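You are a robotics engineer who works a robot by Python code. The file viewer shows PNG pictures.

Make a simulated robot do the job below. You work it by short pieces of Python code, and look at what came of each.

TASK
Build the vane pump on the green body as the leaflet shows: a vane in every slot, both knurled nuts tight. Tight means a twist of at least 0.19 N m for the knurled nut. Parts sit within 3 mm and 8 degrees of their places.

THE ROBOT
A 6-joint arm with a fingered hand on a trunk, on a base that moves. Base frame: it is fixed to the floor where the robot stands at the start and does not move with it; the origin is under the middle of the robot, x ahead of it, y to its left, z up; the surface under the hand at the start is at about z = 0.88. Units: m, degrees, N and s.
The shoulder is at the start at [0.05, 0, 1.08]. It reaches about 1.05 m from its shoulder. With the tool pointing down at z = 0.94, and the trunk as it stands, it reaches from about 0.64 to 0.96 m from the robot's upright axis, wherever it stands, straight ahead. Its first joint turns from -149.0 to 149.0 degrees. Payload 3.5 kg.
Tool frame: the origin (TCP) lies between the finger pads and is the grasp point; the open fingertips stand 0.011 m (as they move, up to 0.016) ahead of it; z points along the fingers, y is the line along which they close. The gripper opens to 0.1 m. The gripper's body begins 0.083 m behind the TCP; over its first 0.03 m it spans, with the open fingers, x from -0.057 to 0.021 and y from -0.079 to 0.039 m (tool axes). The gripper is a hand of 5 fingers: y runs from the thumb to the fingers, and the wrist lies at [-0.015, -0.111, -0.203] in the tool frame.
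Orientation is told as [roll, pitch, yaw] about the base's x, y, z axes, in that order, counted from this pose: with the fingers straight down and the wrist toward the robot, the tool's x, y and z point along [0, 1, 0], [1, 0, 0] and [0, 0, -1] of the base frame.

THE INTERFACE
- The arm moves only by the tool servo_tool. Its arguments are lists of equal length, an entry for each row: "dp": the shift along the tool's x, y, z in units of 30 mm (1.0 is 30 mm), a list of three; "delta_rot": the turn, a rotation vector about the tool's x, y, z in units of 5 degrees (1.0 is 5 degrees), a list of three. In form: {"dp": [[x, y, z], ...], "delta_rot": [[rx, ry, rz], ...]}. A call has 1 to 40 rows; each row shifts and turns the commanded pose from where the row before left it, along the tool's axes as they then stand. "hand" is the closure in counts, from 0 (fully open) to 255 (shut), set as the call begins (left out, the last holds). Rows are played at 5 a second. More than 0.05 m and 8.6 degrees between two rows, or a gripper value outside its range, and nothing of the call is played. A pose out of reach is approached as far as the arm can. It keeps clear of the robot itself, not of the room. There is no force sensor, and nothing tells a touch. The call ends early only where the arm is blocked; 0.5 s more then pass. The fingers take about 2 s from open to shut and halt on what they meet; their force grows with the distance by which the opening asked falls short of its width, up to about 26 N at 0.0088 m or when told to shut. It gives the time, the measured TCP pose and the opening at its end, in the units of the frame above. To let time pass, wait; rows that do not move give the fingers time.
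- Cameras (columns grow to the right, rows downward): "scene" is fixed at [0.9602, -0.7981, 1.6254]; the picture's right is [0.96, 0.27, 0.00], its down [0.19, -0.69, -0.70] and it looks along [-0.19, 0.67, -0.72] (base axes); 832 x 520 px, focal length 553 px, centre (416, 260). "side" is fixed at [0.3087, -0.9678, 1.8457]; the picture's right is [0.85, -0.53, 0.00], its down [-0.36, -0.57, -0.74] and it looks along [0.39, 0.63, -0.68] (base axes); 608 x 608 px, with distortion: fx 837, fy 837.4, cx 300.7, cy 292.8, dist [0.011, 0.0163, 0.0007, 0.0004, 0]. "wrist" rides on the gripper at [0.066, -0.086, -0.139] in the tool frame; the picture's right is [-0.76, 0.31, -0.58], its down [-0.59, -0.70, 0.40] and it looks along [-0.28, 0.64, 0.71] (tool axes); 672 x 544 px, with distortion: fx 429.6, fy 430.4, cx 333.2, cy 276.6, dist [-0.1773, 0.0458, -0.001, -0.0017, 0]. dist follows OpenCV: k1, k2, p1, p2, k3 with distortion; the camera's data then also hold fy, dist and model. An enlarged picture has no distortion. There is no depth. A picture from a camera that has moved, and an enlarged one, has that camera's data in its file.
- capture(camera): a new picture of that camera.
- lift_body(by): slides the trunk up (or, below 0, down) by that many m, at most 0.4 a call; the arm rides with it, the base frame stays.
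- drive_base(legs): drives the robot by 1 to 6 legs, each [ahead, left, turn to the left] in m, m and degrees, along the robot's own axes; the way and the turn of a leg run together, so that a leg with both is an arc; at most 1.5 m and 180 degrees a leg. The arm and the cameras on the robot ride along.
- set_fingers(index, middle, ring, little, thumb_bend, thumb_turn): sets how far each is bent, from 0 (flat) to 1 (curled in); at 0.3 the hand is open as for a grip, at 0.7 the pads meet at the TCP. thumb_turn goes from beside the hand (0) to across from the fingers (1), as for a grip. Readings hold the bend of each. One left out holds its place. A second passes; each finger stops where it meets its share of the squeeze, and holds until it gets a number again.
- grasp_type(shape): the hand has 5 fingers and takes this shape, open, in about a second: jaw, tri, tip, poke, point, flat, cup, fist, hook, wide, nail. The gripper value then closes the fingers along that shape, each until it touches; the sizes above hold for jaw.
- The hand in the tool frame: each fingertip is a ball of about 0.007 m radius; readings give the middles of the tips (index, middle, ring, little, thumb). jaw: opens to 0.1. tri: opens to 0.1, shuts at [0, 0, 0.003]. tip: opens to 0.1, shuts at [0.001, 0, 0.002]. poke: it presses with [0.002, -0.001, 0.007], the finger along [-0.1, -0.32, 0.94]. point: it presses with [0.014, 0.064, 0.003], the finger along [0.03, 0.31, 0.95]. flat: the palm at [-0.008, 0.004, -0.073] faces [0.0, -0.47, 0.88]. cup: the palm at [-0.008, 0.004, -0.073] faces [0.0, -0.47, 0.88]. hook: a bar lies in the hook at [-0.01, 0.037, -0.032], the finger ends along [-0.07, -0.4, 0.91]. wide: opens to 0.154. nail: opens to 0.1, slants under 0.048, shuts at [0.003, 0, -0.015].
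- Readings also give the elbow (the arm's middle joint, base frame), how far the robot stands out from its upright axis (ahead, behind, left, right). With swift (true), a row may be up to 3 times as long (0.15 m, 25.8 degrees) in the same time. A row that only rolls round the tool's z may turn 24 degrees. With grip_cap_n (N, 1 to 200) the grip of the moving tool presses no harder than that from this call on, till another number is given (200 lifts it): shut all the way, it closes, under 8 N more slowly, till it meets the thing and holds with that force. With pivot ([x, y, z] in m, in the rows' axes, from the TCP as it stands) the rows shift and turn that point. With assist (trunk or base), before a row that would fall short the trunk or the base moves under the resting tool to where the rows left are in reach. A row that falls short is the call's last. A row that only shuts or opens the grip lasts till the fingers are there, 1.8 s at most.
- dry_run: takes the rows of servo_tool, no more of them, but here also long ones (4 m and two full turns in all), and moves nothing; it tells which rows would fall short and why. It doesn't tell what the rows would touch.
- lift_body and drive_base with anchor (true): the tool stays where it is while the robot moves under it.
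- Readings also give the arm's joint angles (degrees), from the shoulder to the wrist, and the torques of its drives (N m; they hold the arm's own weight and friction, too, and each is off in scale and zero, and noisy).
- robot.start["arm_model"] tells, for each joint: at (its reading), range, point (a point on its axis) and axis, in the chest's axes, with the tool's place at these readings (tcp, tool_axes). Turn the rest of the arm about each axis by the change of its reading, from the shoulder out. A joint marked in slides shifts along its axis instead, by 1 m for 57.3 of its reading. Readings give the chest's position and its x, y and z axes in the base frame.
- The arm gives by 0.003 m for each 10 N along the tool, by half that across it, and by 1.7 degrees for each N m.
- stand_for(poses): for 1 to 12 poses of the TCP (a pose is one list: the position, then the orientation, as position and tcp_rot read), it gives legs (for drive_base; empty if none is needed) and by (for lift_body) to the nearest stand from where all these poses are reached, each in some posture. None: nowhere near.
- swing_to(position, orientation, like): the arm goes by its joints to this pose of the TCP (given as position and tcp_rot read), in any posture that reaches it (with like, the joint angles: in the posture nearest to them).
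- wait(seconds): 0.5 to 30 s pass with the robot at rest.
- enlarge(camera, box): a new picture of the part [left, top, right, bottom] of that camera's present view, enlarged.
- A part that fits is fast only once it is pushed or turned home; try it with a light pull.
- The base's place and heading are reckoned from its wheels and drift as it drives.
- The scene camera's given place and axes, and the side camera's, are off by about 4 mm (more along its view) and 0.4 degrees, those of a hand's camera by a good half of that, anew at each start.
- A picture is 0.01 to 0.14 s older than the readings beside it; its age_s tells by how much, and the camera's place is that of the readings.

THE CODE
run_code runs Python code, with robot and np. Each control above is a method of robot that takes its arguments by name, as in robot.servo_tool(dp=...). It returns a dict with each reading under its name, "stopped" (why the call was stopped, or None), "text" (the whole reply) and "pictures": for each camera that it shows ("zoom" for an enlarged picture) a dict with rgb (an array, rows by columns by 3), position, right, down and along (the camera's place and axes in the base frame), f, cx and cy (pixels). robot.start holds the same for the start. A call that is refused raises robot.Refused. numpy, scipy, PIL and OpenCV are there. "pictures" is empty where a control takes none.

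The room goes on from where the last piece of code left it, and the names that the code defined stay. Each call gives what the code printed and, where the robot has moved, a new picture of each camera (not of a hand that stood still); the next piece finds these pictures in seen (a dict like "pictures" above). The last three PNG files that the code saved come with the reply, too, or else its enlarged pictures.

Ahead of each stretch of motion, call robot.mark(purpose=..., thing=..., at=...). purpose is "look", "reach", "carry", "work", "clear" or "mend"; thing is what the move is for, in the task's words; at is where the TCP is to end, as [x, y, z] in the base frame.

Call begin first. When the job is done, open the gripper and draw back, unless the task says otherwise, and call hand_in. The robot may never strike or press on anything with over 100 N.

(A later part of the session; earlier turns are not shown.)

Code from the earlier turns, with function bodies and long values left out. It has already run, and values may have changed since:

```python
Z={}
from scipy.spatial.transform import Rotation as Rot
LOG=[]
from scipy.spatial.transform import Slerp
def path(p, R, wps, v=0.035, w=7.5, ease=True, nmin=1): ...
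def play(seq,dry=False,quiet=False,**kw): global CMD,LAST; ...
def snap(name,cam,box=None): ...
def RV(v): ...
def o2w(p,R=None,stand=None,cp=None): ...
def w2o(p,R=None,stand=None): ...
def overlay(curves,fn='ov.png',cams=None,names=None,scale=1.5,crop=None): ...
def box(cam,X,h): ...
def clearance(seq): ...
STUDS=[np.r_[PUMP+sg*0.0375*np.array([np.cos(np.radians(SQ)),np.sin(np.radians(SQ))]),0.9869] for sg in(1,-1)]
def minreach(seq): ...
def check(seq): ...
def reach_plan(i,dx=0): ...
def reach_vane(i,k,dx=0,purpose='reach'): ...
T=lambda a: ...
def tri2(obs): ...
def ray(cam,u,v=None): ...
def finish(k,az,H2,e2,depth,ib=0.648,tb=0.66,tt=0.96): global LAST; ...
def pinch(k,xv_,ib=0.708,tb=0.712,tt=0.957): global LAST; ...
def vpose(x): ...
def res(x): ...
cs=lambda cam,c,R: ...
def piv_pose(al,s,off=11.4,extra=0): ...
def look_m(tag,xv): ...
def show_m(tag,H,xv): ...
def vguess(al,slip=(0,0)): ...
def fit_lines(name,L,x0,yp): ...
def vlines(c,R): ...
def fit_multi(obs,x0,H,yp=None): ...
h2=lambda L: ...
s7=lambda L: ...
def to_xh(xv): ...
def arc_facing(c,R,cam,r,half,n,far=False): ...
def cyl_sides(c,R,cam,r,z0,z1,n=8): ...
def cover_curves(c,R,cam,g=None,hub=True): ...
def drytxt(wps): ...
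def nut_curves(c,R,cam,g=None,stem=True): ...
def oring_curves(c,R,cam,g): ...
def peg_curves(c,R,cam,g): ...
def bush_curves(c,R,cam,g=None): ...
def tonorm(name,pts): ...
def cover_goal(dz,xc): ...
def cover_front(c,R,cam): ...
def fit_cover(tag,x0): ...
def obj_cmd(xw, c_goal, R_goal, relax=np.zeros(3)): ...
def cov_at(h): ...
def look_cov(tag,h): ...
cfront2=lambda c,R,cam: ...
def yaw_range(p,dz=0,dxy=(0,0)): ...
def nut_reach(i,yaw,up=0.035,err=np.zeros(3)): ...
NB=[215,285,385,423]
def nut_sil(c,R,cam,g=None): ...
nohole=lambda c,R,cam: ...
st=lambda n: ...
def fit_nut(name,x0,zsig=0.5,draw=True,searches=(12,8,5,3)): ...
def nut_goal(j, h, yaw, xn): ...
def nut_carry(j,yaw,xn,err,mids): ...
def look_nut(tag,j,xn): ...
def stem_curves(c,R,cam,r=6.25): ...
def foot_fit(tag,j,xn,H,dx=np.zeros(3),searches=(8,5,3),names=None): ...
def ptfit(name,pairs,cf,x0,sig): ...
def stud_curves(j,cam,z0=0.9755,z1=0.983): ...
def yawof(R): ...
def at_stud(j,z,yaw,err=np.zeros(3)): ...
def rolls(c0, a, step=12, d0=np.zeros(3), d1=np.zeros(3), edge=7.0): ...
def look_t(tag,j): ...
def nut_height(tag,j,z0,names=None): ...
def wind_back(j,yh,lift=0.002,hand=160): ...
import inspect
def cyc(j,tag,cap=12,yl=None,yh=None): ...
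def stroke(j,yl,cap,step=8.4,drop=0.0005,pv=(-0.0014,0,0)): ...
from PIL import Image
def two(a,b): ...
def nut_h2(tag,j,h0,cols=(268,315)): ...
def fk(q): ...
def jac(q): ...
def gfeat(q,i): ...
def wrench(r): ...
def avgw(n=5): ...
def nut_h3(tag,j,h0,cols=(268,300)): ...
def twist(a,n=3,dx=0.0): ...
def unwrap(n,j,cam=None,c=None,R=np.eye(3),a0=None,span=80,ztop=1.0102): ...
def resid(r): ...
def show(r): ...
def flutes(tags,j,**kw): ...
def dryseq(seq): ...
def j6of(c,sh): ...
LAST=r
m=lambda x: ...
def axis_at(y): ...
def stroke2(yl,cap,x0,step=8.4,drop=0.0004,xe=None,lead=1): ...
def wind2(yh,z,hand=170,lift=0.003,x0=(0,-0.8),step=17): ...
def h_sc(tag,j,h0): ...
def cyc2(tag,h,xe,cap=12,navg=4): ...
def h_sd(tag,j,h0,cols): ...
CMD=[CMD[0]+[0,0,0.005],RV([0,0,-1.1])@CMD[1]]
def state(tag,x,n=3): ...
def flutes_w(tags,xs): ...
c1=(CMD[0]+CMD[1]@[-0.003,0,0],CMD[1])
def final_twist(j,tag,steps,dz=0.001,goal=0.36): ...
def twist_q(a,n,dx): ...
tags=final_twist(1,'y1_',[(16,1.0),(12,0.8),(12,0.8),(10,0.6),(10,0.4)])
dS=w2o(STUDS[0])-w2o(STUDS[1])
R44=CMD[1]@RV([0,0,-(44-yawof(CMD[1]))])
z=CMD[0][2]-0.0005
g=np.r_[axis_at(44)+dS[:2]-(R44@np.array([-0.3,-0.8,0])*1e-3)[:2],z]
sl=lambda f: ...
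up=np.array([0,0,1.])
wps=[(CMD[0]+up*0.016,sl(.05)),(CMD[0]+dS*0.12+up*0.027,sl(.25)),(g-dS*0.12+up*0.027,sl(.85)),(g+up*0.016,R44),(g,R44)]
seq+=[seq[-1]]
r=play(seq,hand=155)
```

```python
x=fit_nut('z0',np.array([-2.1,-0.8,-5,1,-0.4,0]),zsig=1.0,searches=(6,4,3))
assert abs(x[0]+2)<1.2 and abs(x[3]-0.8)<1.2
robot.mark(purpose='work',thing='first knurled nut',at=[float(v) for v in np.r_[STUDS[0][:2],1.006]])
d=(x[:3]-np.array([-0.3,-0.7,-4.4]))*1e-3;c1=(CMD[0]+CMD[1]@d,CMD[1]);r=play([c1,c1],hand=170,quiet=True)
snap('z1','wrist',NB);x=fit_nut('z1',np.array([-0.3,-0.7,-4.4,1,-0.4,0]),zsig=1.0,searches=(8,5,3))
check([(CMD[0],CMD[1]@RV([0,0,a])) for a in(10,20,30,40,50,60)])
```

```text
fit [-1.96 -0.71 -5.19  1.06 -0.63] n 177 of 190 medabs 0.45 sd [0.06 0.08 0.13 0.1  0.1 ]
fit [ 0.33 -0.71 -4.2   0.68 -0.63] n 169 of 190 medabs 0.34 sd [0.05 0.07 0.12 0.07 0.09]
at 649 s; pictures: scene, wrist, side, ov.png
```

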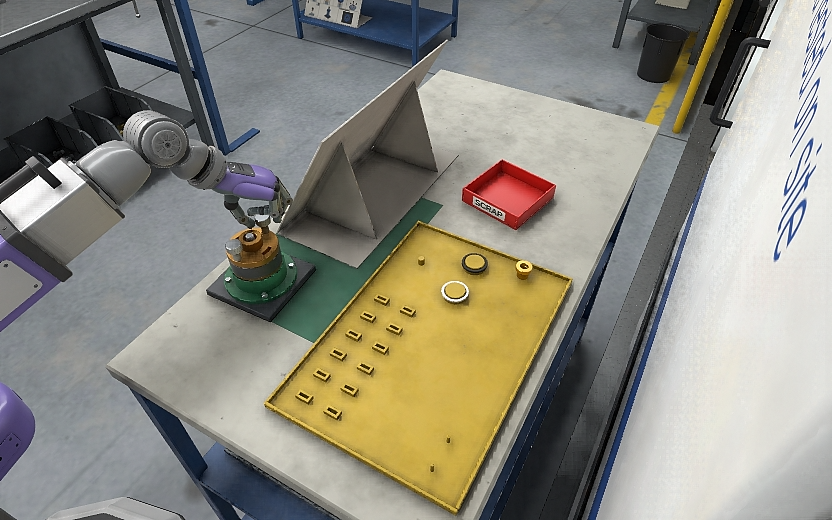

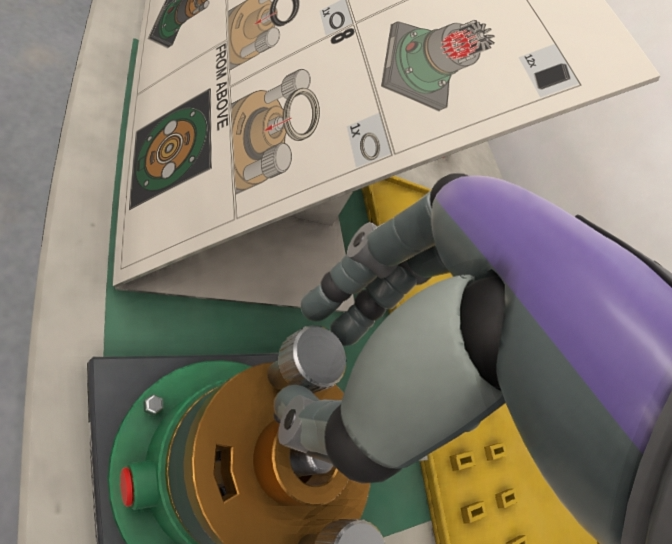

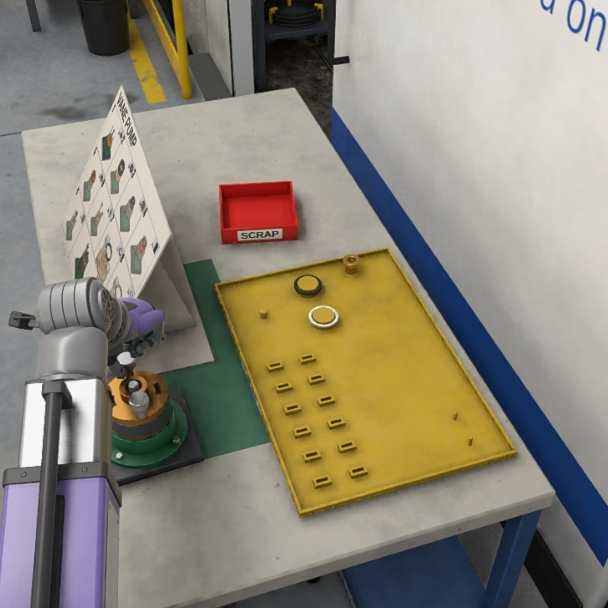

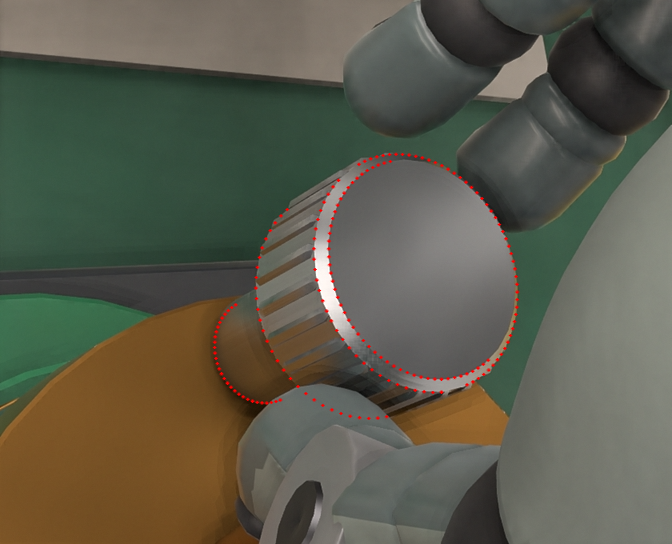

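```python
print(LAST['fingertips'])
tags=final_twist(0,'z2_',[(16,1.7),(12,1.0),(12,0.9),(10,0.6),(10,0.4)],dz=0.0,goal=0.34)
flutes(['z0']+tags,0)
```

```text
[[0.008, 0.0243, 0.0041], [-0.0091, 0.023, 0.0025], [-0.0242, -0.0174, -0.0424], [-0.0326, -0.0161, -0.0489], [0.0001, -0.0206, 0.0024]]
650.9 res [-0.47 -0.99  0.47  0.3   0.19  0.07] F [1.3 0.7 1.5] M [-0.05  0.04  0.  ] [ 9.6 13.8  3.3] [-10.1  11.3   4. ] [  0.5 -16.6   2.5]
651.9 res [-0.35 -1.05 -1.38  0.3  -0.15  0.01] F [ 0.2 -1.1  1.5] M [-0.04  0.06 -0.02] [ 8.6 12.7  3.8] [-11.8  11.9   4. ] [ -4.6 -16.1   1.4]
652.4 res [-3.55 -1.94  0.47  1.4   0.31  0.11] F [ 5.2 -2.1  3.1] M [-0.06  0.06 -0.07] [ 5.9 14.1  4.3] [-7.8 12.1  2.7] [ -3.3 -16.5   2.1]
653.2 res [-6.87 -2.12  9.55  2.46  2.41  0.51] F [14.5 -0.4  4.3] M [-0.08  0.08 -0.  ] [ 7.8 15.3  3.7] [-10.8   9.4   1.9] [ -3.4 -15.7   2.6]
653.7 res [-6.09 -1.61  8.43  2.64  2.14  0.5 ] F [13.5 -1.2  3.9] M [-0.    0.14  0.  ] [ 1.9 15.   2.2] [-10.    9.4   2. ] [ -3.4 -15.7   2.6]
654.5 res [-8.12 -0.81 16.36  2.94  3.84  0.66] F [20.4 -2.3  3.2] M [ 0.01  0.05 -0.01] [ 7.6 14.9  4. ] [-10.2   9.6   3. ] [ -6.5 -15.6   2.2]
655.0 res [-9.08  0.39 16.16  2.89  3.78  0.49] F [19.9 -3.8  0.9] M [-0.   -0.01 -0.14] [10.3 14.3  3.8] [-9.1  8.4  1.4] [ -6.3 -14.1   1.1]
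655.8 res [-8.67 -0.47 15.28  2.72  3.45  0.51] F [18.  -6.9  2.1] M [-0.03 -0.02  0.03] [10.  13.5  3.4] [-8.6 10.   2.1] [ -9.6 -12.1   0.1]
656.3 res [-9.07 -0.07 13.02  2.96  3.09  0.35] F [16.1 -8.5  1.7] M [-0.    0.03 -0.12] [ 8.1 12.6  2.7] [-8.6 10.   2.1] [-10.7 -12.6   0.3]
stop at step 3
658.2 res [-0.36 -1.93  0.61  0.01 -0.02 -0.15] F [0.7 0.6 2.3] M [-0.04 -0.12 -0.08] [ 8.2 25.   3.7] [-8.1 25.1  3.9] [  0.2 -24.5   3.2]
at 658 s; pictures: scene, wrist, side, d1.png
```

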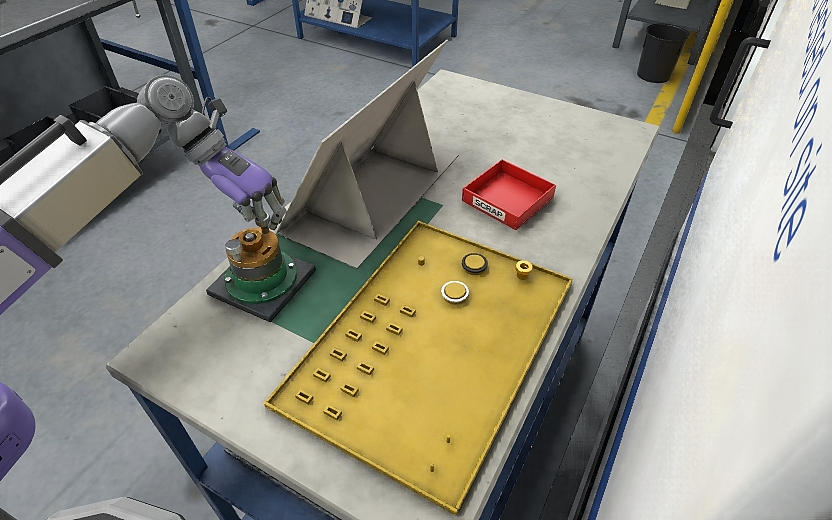

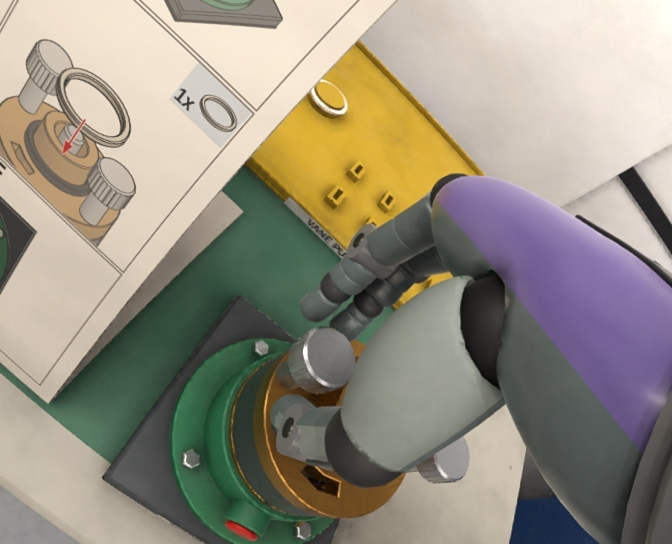

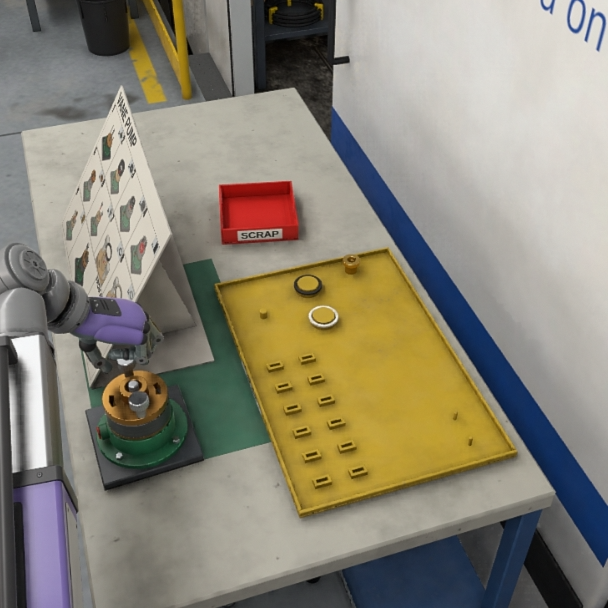

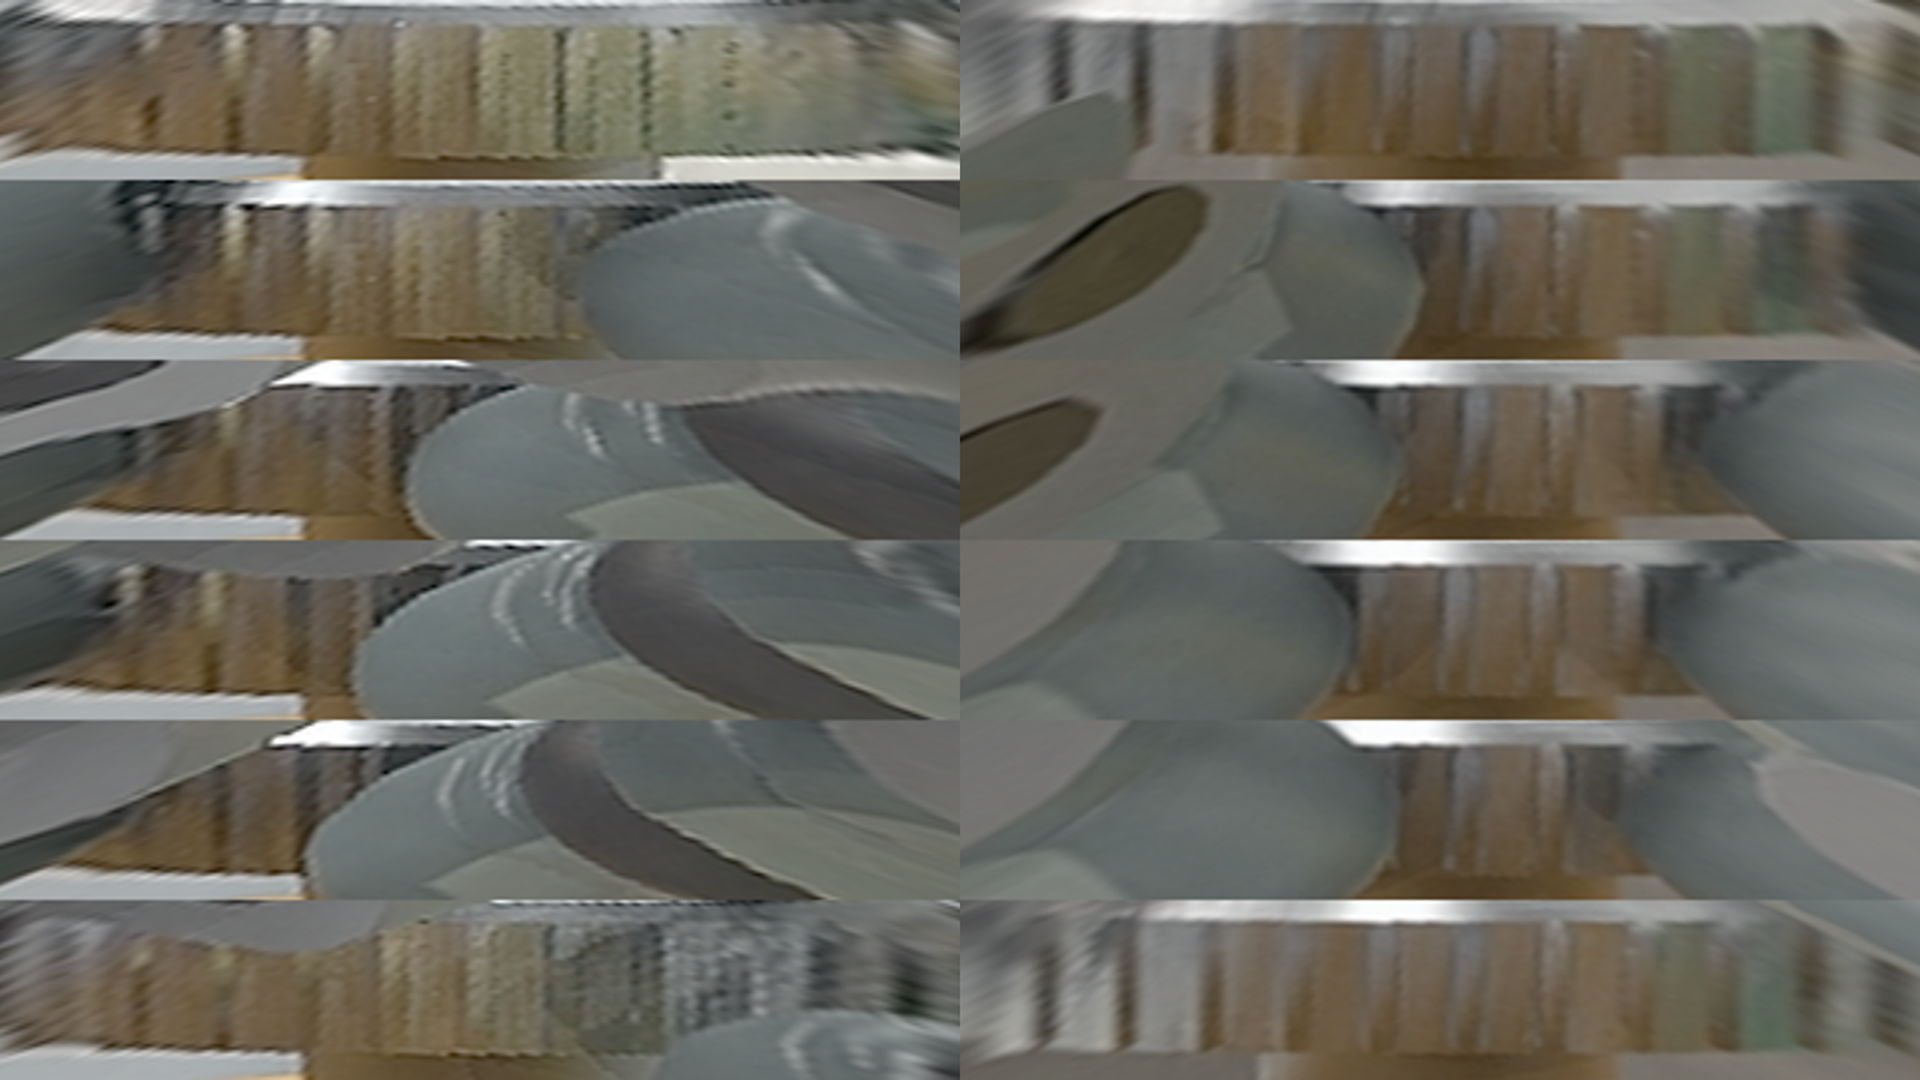

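```python
xe_=fit_nut('z2_e',np.array([-4,-0.8,-4.4,1,-0.4,0]),zsig=1.0,searches=(10,6,4,3),draw=False)
k1=[k for k in range(len(LOG)) if abs(LOG[k][2]['time_s']-649)<1.0][-1];c,R,_=LOG[k1];A44=c+R@(x[:3]*1e-3);Aend=CMD[0]+CMD[1]@(xe_[:3]*1e-3);print(A44,Aend,yawof(CMD[1]))
R44=R;g=A44-R44@np.array([-1.3,-0.7,-3.8])*1e-3
seq=path(CMD[0],CMD[1],[((CMD[0]+g)/2+[0,0,0.002],Slerp([0,1],Rot.from_matrix([CMD[1],R44]))([.5]).as_matrix()[0]),(g,R44)],v=0.01,w=8.4);seq+=[seq[-1]];check(seq)
r=play(seq);show(r);look_t('z3',0);x=fit_nut('z3',np.array([-1.3,-0.7,-3.8,1,-0.4,0]),zsig=1.0,searches=(8,5,3))
```

```text
fit [-3.79 -0.32 -4.    2.29  0.01] n 75 of 190 medabs 1.20 sd [0.19 0.21 0.41 0.16 0.14]
[ 0.516  -0.1738  1.007 ] [ 0.5141 -0.1737  1.0068] -5.999898788738521
t 660.2 pos [ 0.5159 -0.1725  1.0053] rot [0.6, -0.4, 43.6] err mm [ 0.3 -0.2  2.1] deg [ 0.28 -0.08 -0.12] w 0.0343 stop None
660.2 res [ 0.15 -1.92 -0.55  0.22  0.13 -0.09] F [0.3 0.6 2.7] M [-0.11  0.09 -0.18] [ 8.2 25.   3.7] [-8.1 25.1  3.9] [  0.2 -24.5   3.2]
fit [ 0.18 -1.32 -4.85  0.04  1.27] n 122 of 190 medabs 0.87 sd [0.08 0.11 0.18 0.09 0.11]
at 660 s; pictures: scene, wrist, side, ov.png
```

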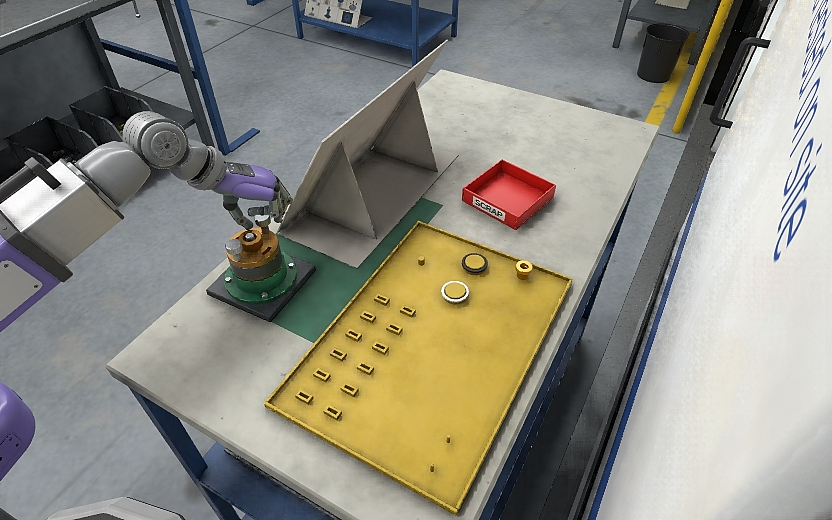

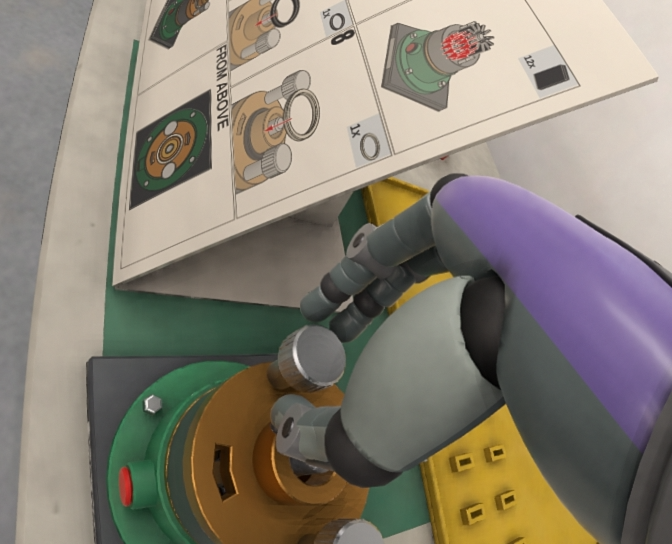

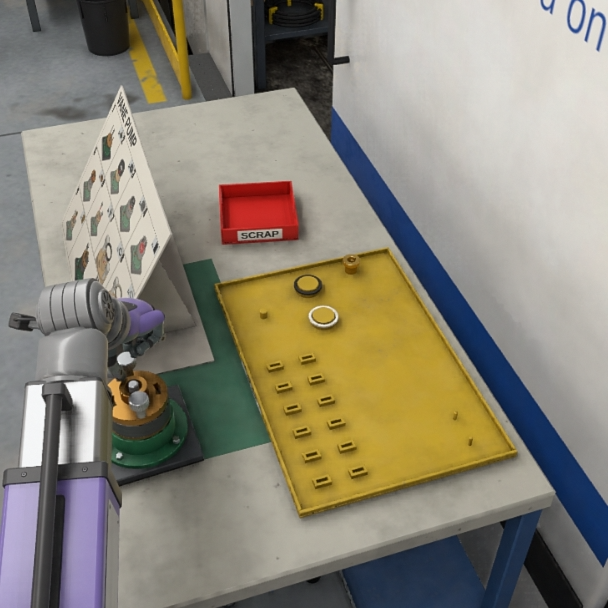

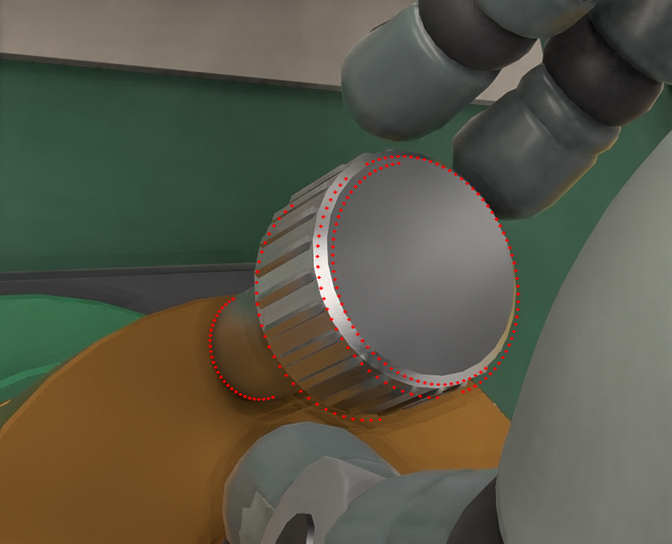

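```python
c1=(CMD[0]+CMD[1]@np.array([0.0019,0,-0.0003]),CMD[1]);r=play([c1,c1],quiet=True)
snap('z4','wrist',NB);best=None
def fit_best(tag,x0,dxs=(-1.5,0,1.5)):
    out=[]
    import io,contextlib
    for dx in dxs:
        s=io.StringIO()
        with contextlib.redirect_stdout(s): x=fit_nut(tag,np.array(x0)+[dx,0,0,0,0,0],zsig=1.0,searches=(6,4,3),draw=False)
        t=s.getvalue();out.append((int(t.split(' n ')[1].split()[0]),t,x))
    o=max(out,key=lambda a:a[0]);print(o[1].strip());return o[2]
x=fit_best('z4',[-1.3,-0.7,-4,1,-0.4,0])
if -2.2<x[0]<-0.4:
    def final_twist(j,tag,steps,dz=0.001,goal=0.36):
        c1=(CMD[0]+CMD[1]@[0,0,dz],CMD[1]);r=play([c1]*4,hand=255,grip_cap_n=200,quiet=True);show(r);tags=[];X=STUDS[j]+[0,0,0.005];Fx=0
        for k,(a,dx) in enumerate(steps):
            r=twist_q(a,2,dx if Fx<3 else 0);show(r);t='%s%d'%(tag,k);snap(t+'sd','side',box('side',X,51));snap(t+'sc','scene',box('scene',X,70));tags.append(t)
            r2=robot.wait(seconds=0.5);show(r2);f=np.array(r2['fingertips'])*1e3;w=(wrench(r)[0]+wrench(r2)[0])/2;M=w[5];Fx=w[0]
            if M>goal or f[1][1]<7.5 or f[0][1]<8.5 or f[4][0]<-9 or abs(Fx)>13: print('stop at step',k);break
        r=play([tuple(CMD)]*3,hand=165,quiet=True);show(r);look_t(tag+'e',j);return tags+[tag+'e']
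    tags=final_twist(0,'z5_',[(16,0.8),(12,0.7),(12,0.7),(10,0.5),(10,0.4)],dz=0.0,goal=0.34)
    flutes(['z3']+tags,0)
```

```text
fit [-2.14 -0.82 -4.32  1.03 -0.59] n 181 of 190 medabs 0.37 sd [0.06 0.07 0.13 0.07 0.1 ]
662.6 res [ 0.27 -0.84  0.99 -0.11  0.45 -0.01] F [0.  1.9 1.1] M [-0.1   0.03 -0.07] [ 8.9 12.3  2.6] [-10.1  14.8   3.4] [  0.6 -17.6   1.9]
663.4 res [ 2.17 -0.61 -3.67 -1.03 -0.91 -0.1 ] F [-5.2 -0.6  0.2] M [-0.04 -0.05  0.13] [ 9.2 10.7  3. ] [-8.6 16.   5.4] [ -4.3 -15.8   1.9]
663.9 res [ 2.99 -0.78 -3.09 -0.94 -0.72 -0.03] F [-5.   0.4  0.8] M [-0.03  0.03  0.14] [ 8.3 12.4  3.7] [-11.6  15.9   3.3] [ -3.  -15.6   2.3]
664.8 res [ 1.31 -0.05 -0.84 -0.4  -0.37  0.03] F [-1.8  0.7  0. ] M [ 0.03 -0.03  0.13] [11.3 11.4  2.9] [-9.9 15.6  3.8] [ -4.5 -15.    2.6]
665.3 res [-2.89 -0.79  4.34  1.06  0.96  0.22] F [ 6.3 -0.2  1.7] M [-0.    0.    0.03] [ 9.4 13.1  3.6] [-5.5 15.5  3.3] [ -0.8 -16.4   2.1]
666.2 res [-2.22  0.56  2.63  0.47  0.5   0.26] F [ 3.4 -1.8 -0.9] M [-0.03 -0.02  0.21] [ 8.4 13.1  2.9] [-11.   15.2   3.4] [ -4.2 -14.5   2.7]
666.7 res [-2.69  1.06  9.08  0.68  1.99  0.44] F [ 9.5  1.  -0.9] M [-0.01 -0.01  0.14] [11.  14.   3.2] [-10.3  14.2   2.6] [ -0.2 -15.2   1.9]
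667.5 res [-9.79  0.2   0.78  2.87  0.56  0.03] F [  4.5 -13.6  -0.2] M [-0.09  0.15 -0.1 ] [ 5.2 13.   2.8] [-9.  11.4  1.4] [16.8 -2.  -4.1]
668.0 res [-10.9    0.09   3.09   3.25   0.69   0.04] F [  6.6 -14.8  -0.1] M [-0.05  0.01 -0.02] [ 7.5 11.9  3.1] [-9.9  9.4  2.2] [15.3  6.6 -7.1]
668.8 res [-12.21  -1.03   3.66   3.94   0.56   0.08] F [  5.  -18.1   2. ] M [-0.02  0.02  0.16] [ 8.1 10.4  2.6] [-8.2 11.1  2.9] [14.2  8.8 -7.1]
670.4 res [-11.4   -0.46   3.75   3.77   0.78   0.01] F [  5.  -17.    1.5] M [0.01 0.07 0.  ] [ 8.1 10.4  2.6] [-8.5 10.2  3.7] [14.2  8.8 -7.1]
672.1 res [ 0.07 -0.69 -0.32  0.15 -0.06 -0.06] F [-0.1  0.   1.1] M [ 0.01 -0.01 -0.04] [ 9.5 25.4  4.2] [-8.5 24.9  3.2] [ -0.3 -25.9   2.9]
at 672 s; pictures: scene, wrist, side, d1.png
```

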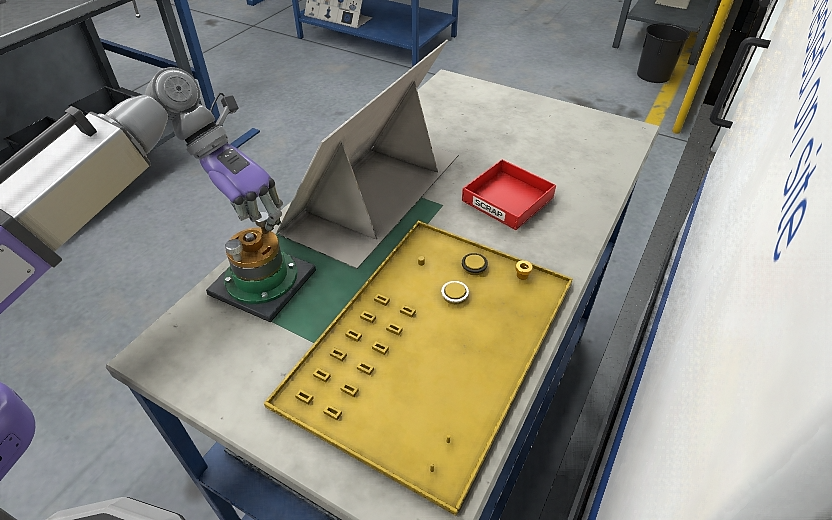

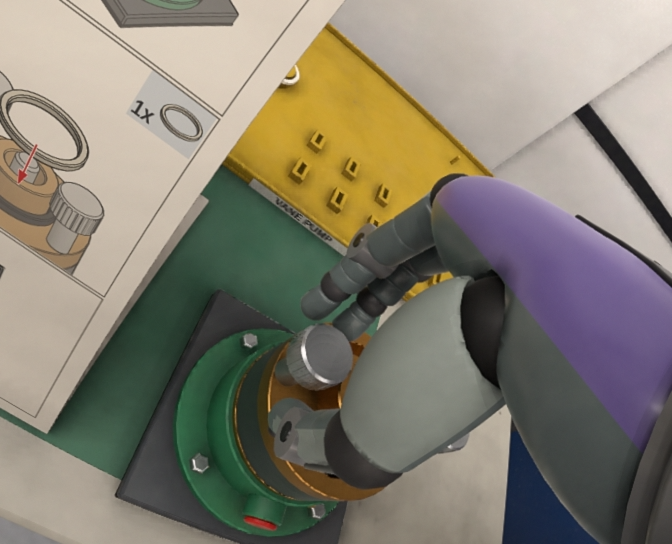

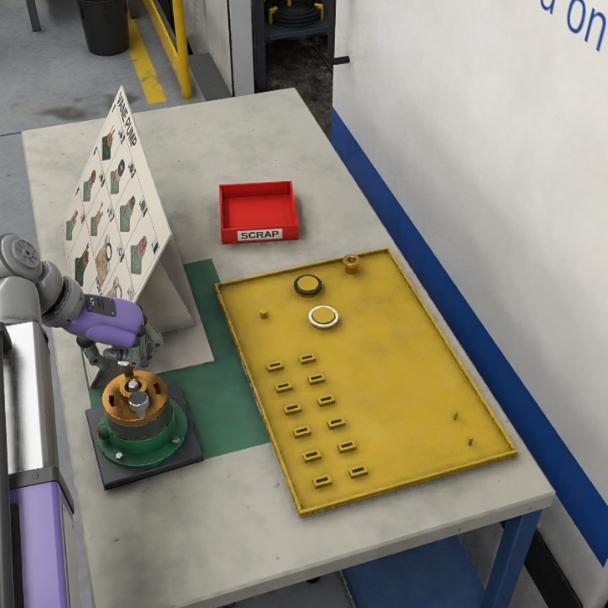

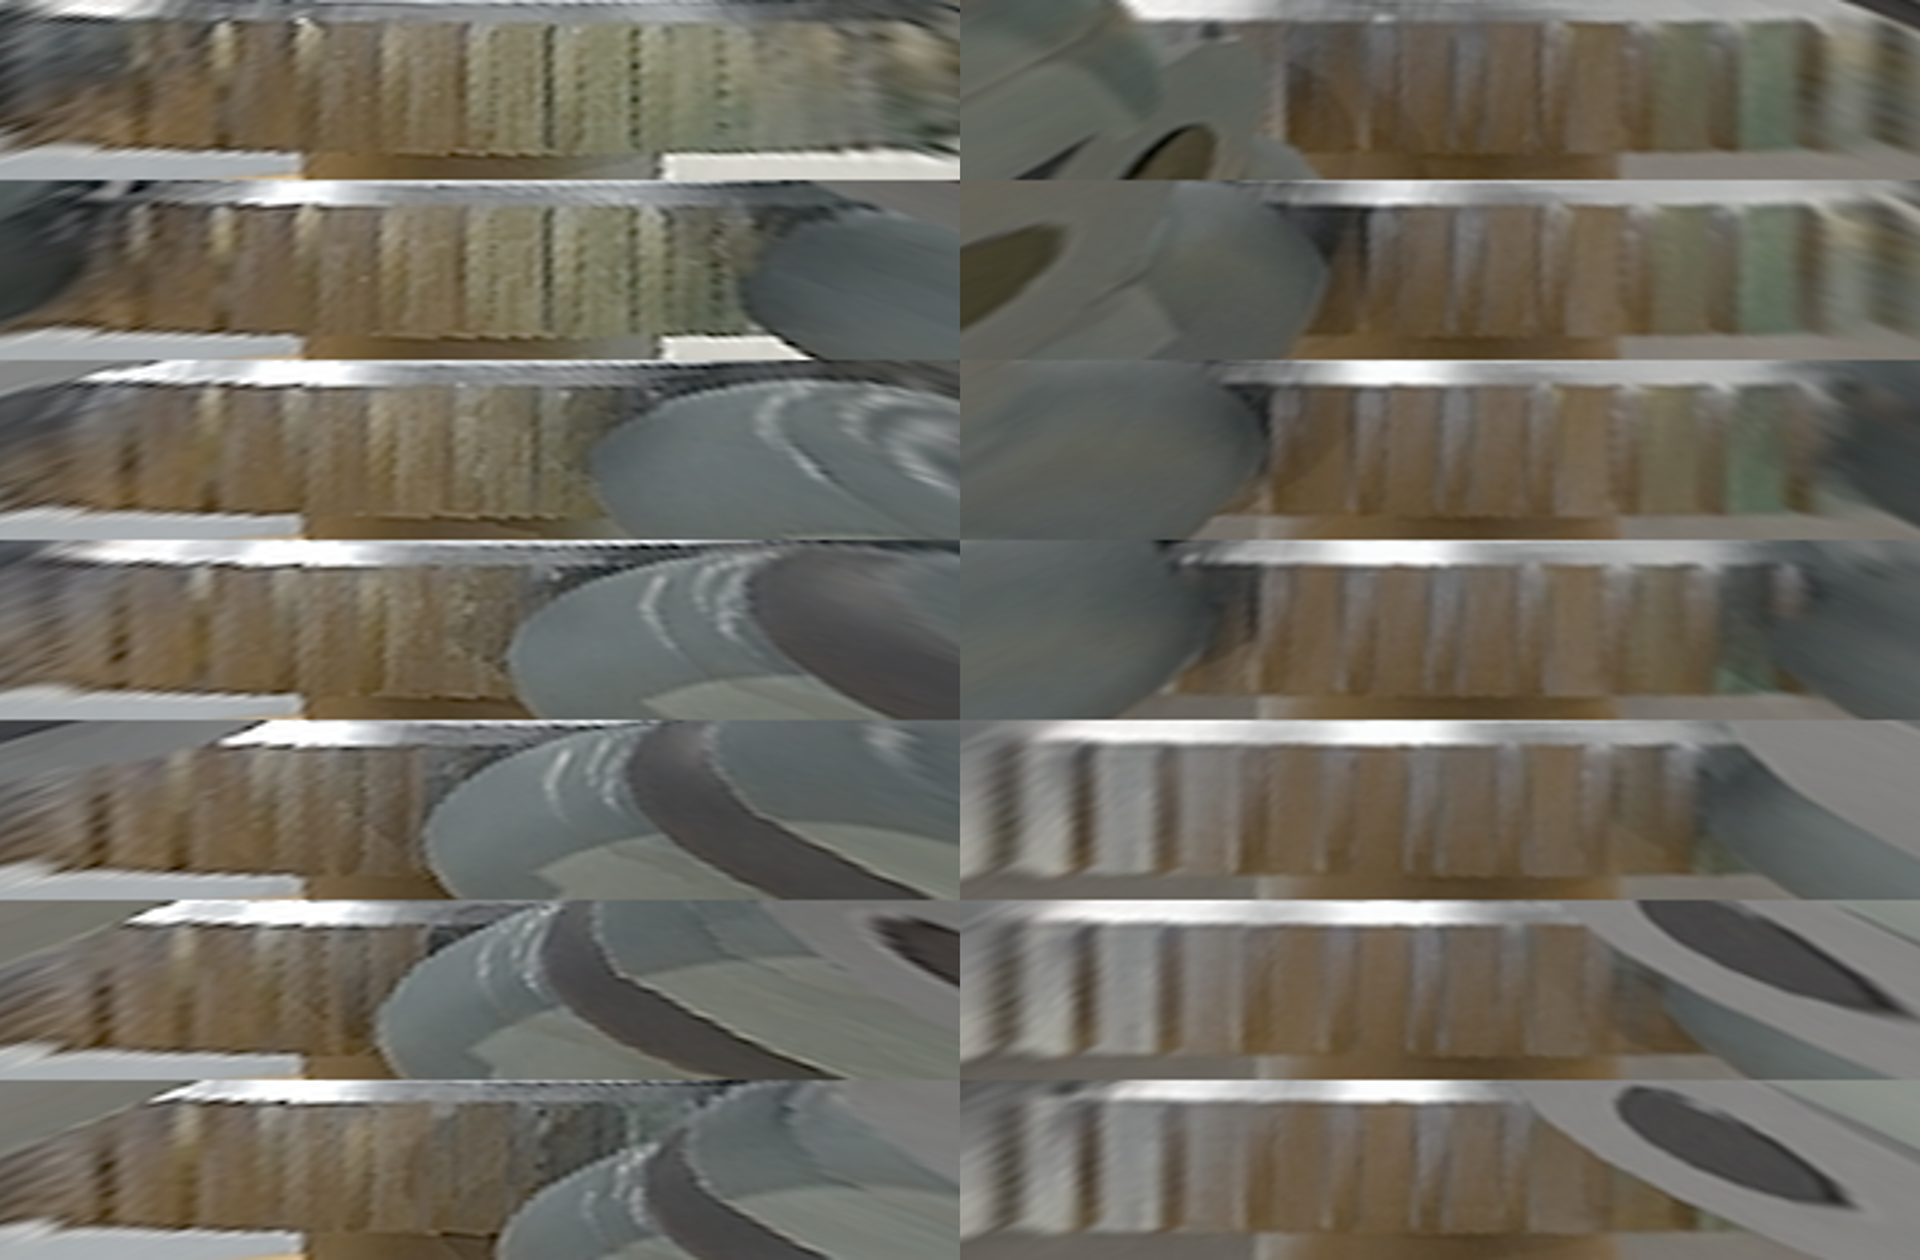

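```python
print(LAST['text'])
snap('fs','scene');snap('fd','side');snap('fw','wrist')
print([k for k in Z.keys()][:400])
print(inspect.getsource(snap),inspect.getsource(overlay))
```

```text
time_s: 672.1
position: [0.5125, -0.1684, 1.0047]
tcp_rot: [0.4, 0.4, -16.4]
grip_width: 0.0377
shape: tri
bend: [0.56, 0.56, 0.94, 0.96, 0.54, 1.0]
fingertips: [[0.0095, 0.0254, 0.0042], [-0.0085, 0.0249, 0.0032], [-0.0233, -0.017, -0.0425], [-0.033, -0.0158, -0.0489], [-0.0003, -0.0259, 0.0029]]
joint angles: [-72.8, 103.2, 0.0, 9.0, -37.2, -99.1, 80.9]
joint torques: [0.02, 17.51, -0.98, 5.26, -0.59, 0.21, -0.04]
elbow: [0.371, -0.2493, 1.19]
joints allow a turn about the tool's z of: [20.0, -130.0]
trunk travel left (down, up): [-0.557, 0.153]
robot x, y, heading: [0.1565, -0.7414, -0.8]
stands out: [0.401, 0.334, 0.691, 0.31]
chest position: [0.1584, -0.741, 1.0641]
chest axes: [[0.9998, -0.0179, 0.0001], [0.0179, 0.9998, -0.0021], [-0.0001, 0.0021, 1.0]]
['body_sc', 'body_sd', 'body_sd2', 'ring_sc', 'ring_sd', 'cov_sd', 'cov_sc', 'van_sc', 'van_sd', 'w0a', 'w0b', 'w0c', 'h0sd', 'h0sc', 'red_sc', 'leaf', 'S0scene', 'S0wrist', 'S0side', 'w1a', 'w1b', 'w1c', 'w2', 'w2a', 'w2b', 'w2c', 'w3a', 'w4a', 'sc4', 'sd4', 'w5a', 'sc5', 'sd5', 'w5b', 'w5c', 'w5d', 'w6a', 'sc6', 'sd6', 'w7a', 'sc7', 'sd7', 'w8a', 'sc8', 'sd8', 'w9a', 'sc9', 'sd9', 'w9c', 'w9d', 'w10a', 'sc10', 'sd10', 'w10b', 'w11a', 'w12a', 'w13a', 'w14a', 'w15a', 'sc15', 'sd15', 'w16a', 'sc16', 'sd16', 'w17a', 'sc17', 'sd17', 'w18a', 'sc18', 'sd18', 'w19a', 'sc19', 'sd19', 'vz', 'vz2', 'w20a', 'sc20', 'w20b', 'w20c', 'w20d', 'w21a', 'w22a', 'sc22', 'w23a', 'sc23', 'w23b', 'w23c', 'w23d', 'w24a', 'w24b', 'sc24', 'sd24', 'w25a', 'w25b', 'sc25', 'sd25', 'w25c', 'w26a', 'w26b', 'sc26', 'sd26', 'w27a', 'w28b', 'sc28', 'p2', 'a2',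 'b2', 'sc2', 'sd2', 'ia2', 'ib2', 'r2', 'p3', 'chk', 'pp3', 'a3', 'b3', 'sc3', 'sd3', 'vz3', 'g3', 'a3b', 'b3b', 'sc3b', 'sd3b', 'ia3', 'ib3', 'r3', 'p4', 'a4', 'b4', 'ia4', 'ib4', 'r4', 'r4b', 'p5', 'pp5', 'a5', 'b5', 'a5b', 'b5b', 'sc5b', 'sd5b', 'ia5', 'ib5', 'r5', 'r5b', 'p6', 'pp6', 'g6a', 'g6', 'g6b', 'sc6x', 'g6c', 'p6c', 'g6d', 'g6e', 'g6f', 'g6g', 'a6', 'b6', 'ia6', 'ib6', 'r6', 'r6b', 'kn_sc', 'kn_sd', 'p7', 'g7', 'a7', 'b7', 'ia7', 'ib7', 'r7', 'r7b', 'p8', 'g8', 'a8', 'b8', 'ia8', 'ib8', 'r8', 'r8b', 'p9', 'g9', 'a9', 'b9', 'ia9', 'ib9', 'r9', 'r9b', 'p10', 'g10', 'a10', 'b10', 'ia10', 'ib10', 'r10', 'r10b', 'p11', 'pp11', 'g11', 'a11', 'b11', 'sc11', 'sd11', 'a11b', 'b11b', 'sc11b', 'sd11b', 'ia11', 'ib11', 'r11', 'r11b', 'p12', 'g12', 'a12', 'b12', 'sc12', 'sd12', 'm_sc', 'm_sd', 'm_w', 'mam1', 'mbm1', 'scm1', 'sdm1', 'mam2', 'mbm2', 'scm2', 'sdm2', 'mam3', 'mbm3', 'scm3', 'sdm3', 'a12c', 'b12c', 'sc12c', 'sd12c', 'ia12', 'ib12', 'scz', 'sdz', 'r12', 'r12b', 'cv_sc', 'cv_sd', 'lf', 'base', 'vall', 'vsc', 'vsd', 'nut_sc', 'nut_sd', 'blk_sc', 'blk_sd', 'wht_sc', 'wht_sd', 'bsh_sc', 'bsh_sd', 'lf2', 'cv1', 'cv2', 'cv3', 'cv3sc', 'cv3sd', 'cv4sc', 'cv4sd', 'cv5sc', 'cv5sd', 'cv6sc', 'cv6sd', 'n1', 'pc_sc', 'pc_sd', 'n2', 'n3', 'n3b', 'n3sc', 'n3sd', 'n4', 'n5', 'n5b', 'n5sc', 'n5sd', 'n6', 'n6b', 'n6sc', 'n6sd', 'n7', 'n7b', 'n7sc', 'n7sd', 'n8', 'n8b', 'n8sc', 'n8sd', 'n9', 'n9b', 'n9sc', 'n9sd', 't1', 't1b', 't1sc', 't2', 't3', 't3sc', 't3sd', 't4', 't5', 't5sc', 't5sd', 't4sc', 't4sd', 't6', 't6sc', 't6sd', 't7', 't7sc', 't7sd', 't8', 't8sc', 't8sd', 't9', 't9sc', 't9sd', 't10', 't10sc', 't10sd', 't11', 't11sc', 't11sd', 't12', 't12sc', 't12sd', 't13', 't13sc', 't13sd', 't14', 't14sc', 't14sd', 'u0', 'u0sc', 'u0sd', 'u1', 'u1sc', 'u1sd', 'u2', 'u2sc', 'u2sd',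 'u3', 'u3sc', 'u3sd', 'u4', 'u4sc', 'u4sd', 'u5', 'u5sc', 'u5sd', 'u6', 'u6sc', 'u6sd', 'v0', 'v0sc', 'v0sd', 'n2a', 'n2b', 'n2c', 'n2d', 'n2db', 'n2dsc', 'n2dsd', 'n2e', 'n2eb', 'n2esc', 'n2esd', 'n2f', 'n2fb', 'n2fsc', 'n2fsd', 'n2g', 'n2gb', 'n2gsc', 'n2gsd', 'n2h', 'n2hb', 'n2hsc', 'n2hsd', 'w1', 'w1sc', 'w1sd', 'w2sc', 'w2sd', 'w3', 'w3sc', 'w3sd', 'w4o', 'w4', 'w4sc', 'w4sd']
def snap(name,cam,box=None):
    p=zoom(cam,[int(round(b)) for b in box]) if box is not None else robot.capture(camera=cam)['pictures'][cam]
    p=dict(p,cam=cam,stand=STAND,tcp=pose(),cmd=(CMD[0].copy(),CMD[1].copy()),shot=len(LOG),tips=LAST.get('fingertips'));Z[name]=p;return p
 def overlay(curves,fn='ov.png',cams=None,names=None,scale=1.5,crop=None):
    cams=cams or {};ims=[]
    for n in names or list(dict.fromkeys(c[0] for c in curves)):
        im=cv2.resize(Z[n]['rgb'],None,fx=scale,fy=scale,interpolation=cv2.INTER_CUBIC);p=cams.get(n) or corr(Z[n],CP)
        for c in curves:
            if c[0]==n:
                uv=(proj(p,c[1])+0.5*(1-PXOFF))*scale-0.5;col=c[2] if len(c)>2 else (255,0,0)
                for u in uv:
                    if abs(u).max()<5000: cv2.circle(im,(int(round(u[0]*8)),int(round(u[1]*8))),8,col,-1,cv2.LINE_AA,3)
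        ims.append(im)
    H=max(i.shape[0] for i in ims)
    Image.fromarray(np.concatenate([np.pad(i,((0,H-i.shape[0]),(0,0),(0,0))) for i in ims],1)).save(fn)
at 672 s; pictures: none, as the robot has not moved
```

```python
Image.fromarray(Z['base']['rgb']).save('d1.png');print(Z['base']['cam'],Z['base']['tcp'][0],Z['base']['stand'])
Image.fromarray(np.hstack([Z['S0scene']['rgb'],np.pad(Z['S0side']['rgb'][:520],((0,0),(0,0),(0,0)))])).save('d2.png')
c=o2w(np.array([0.1565,-0.7414,0]));th=np.radians(np.arange(0,360,2))
cur=[('fs',np.c_[c[0]+r_*np.cos(th),c[1]+r_*np.sin(th),z_+0*th],col) for r_,z_,col in[(0.334,0.0,(255,0,0)),(0.334,0.3,(0,255,0))]]
overlay(cur,'ov.png');print(robot.start['text'][:1500] if 'text' in robot.start else '')
```

```text
scene [ 0.495  -0.2038  0.9734] 1
time_s: 0.0
position: [0.7415, 0.0546, 1.1961]
tcp_rot: [0.0, 0.0, 0.0]
grip_width: 0.0999
shape: jaw
bend: [0.3, 0.3, 0.3, 0.3, 0.3, 0.98]
fingertips: [[0.0063, 0.0551, -0.0004], [-0.0109, 0.0571, 0.0046], [-0.0279, 0.0567, 0.0004], [-0.0434, 0.053, -0.0207], [0.0001, -0.0574, 0.0028]]
joint angles: [-3.8, 118.9, 0.0, 10.5, -2.3, -81.9, 3.4]
joint torques: [-0.41, 17.11, -1.16, 12.04, 0.08, 0.88, -0.02]
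elbow: [0.5411, 0.0337, 1.352]
trunk travel left (down, up): [-0.575, 0.135]
robot x, y, heading: [0.0008, -0.0019, -0.2]
stands out: [0.813, 0.31, 0.31, 0.31]
chest position: [0.001, -0.0001, 1.0794]
chest axes: [[1.0, 0.0, -0.0008], [0.0, 1.0, -0.0008], [0.0008, 0.0008, 1.0]]
at 672 s; pictures: d1.png, d2.png, ov.png
```

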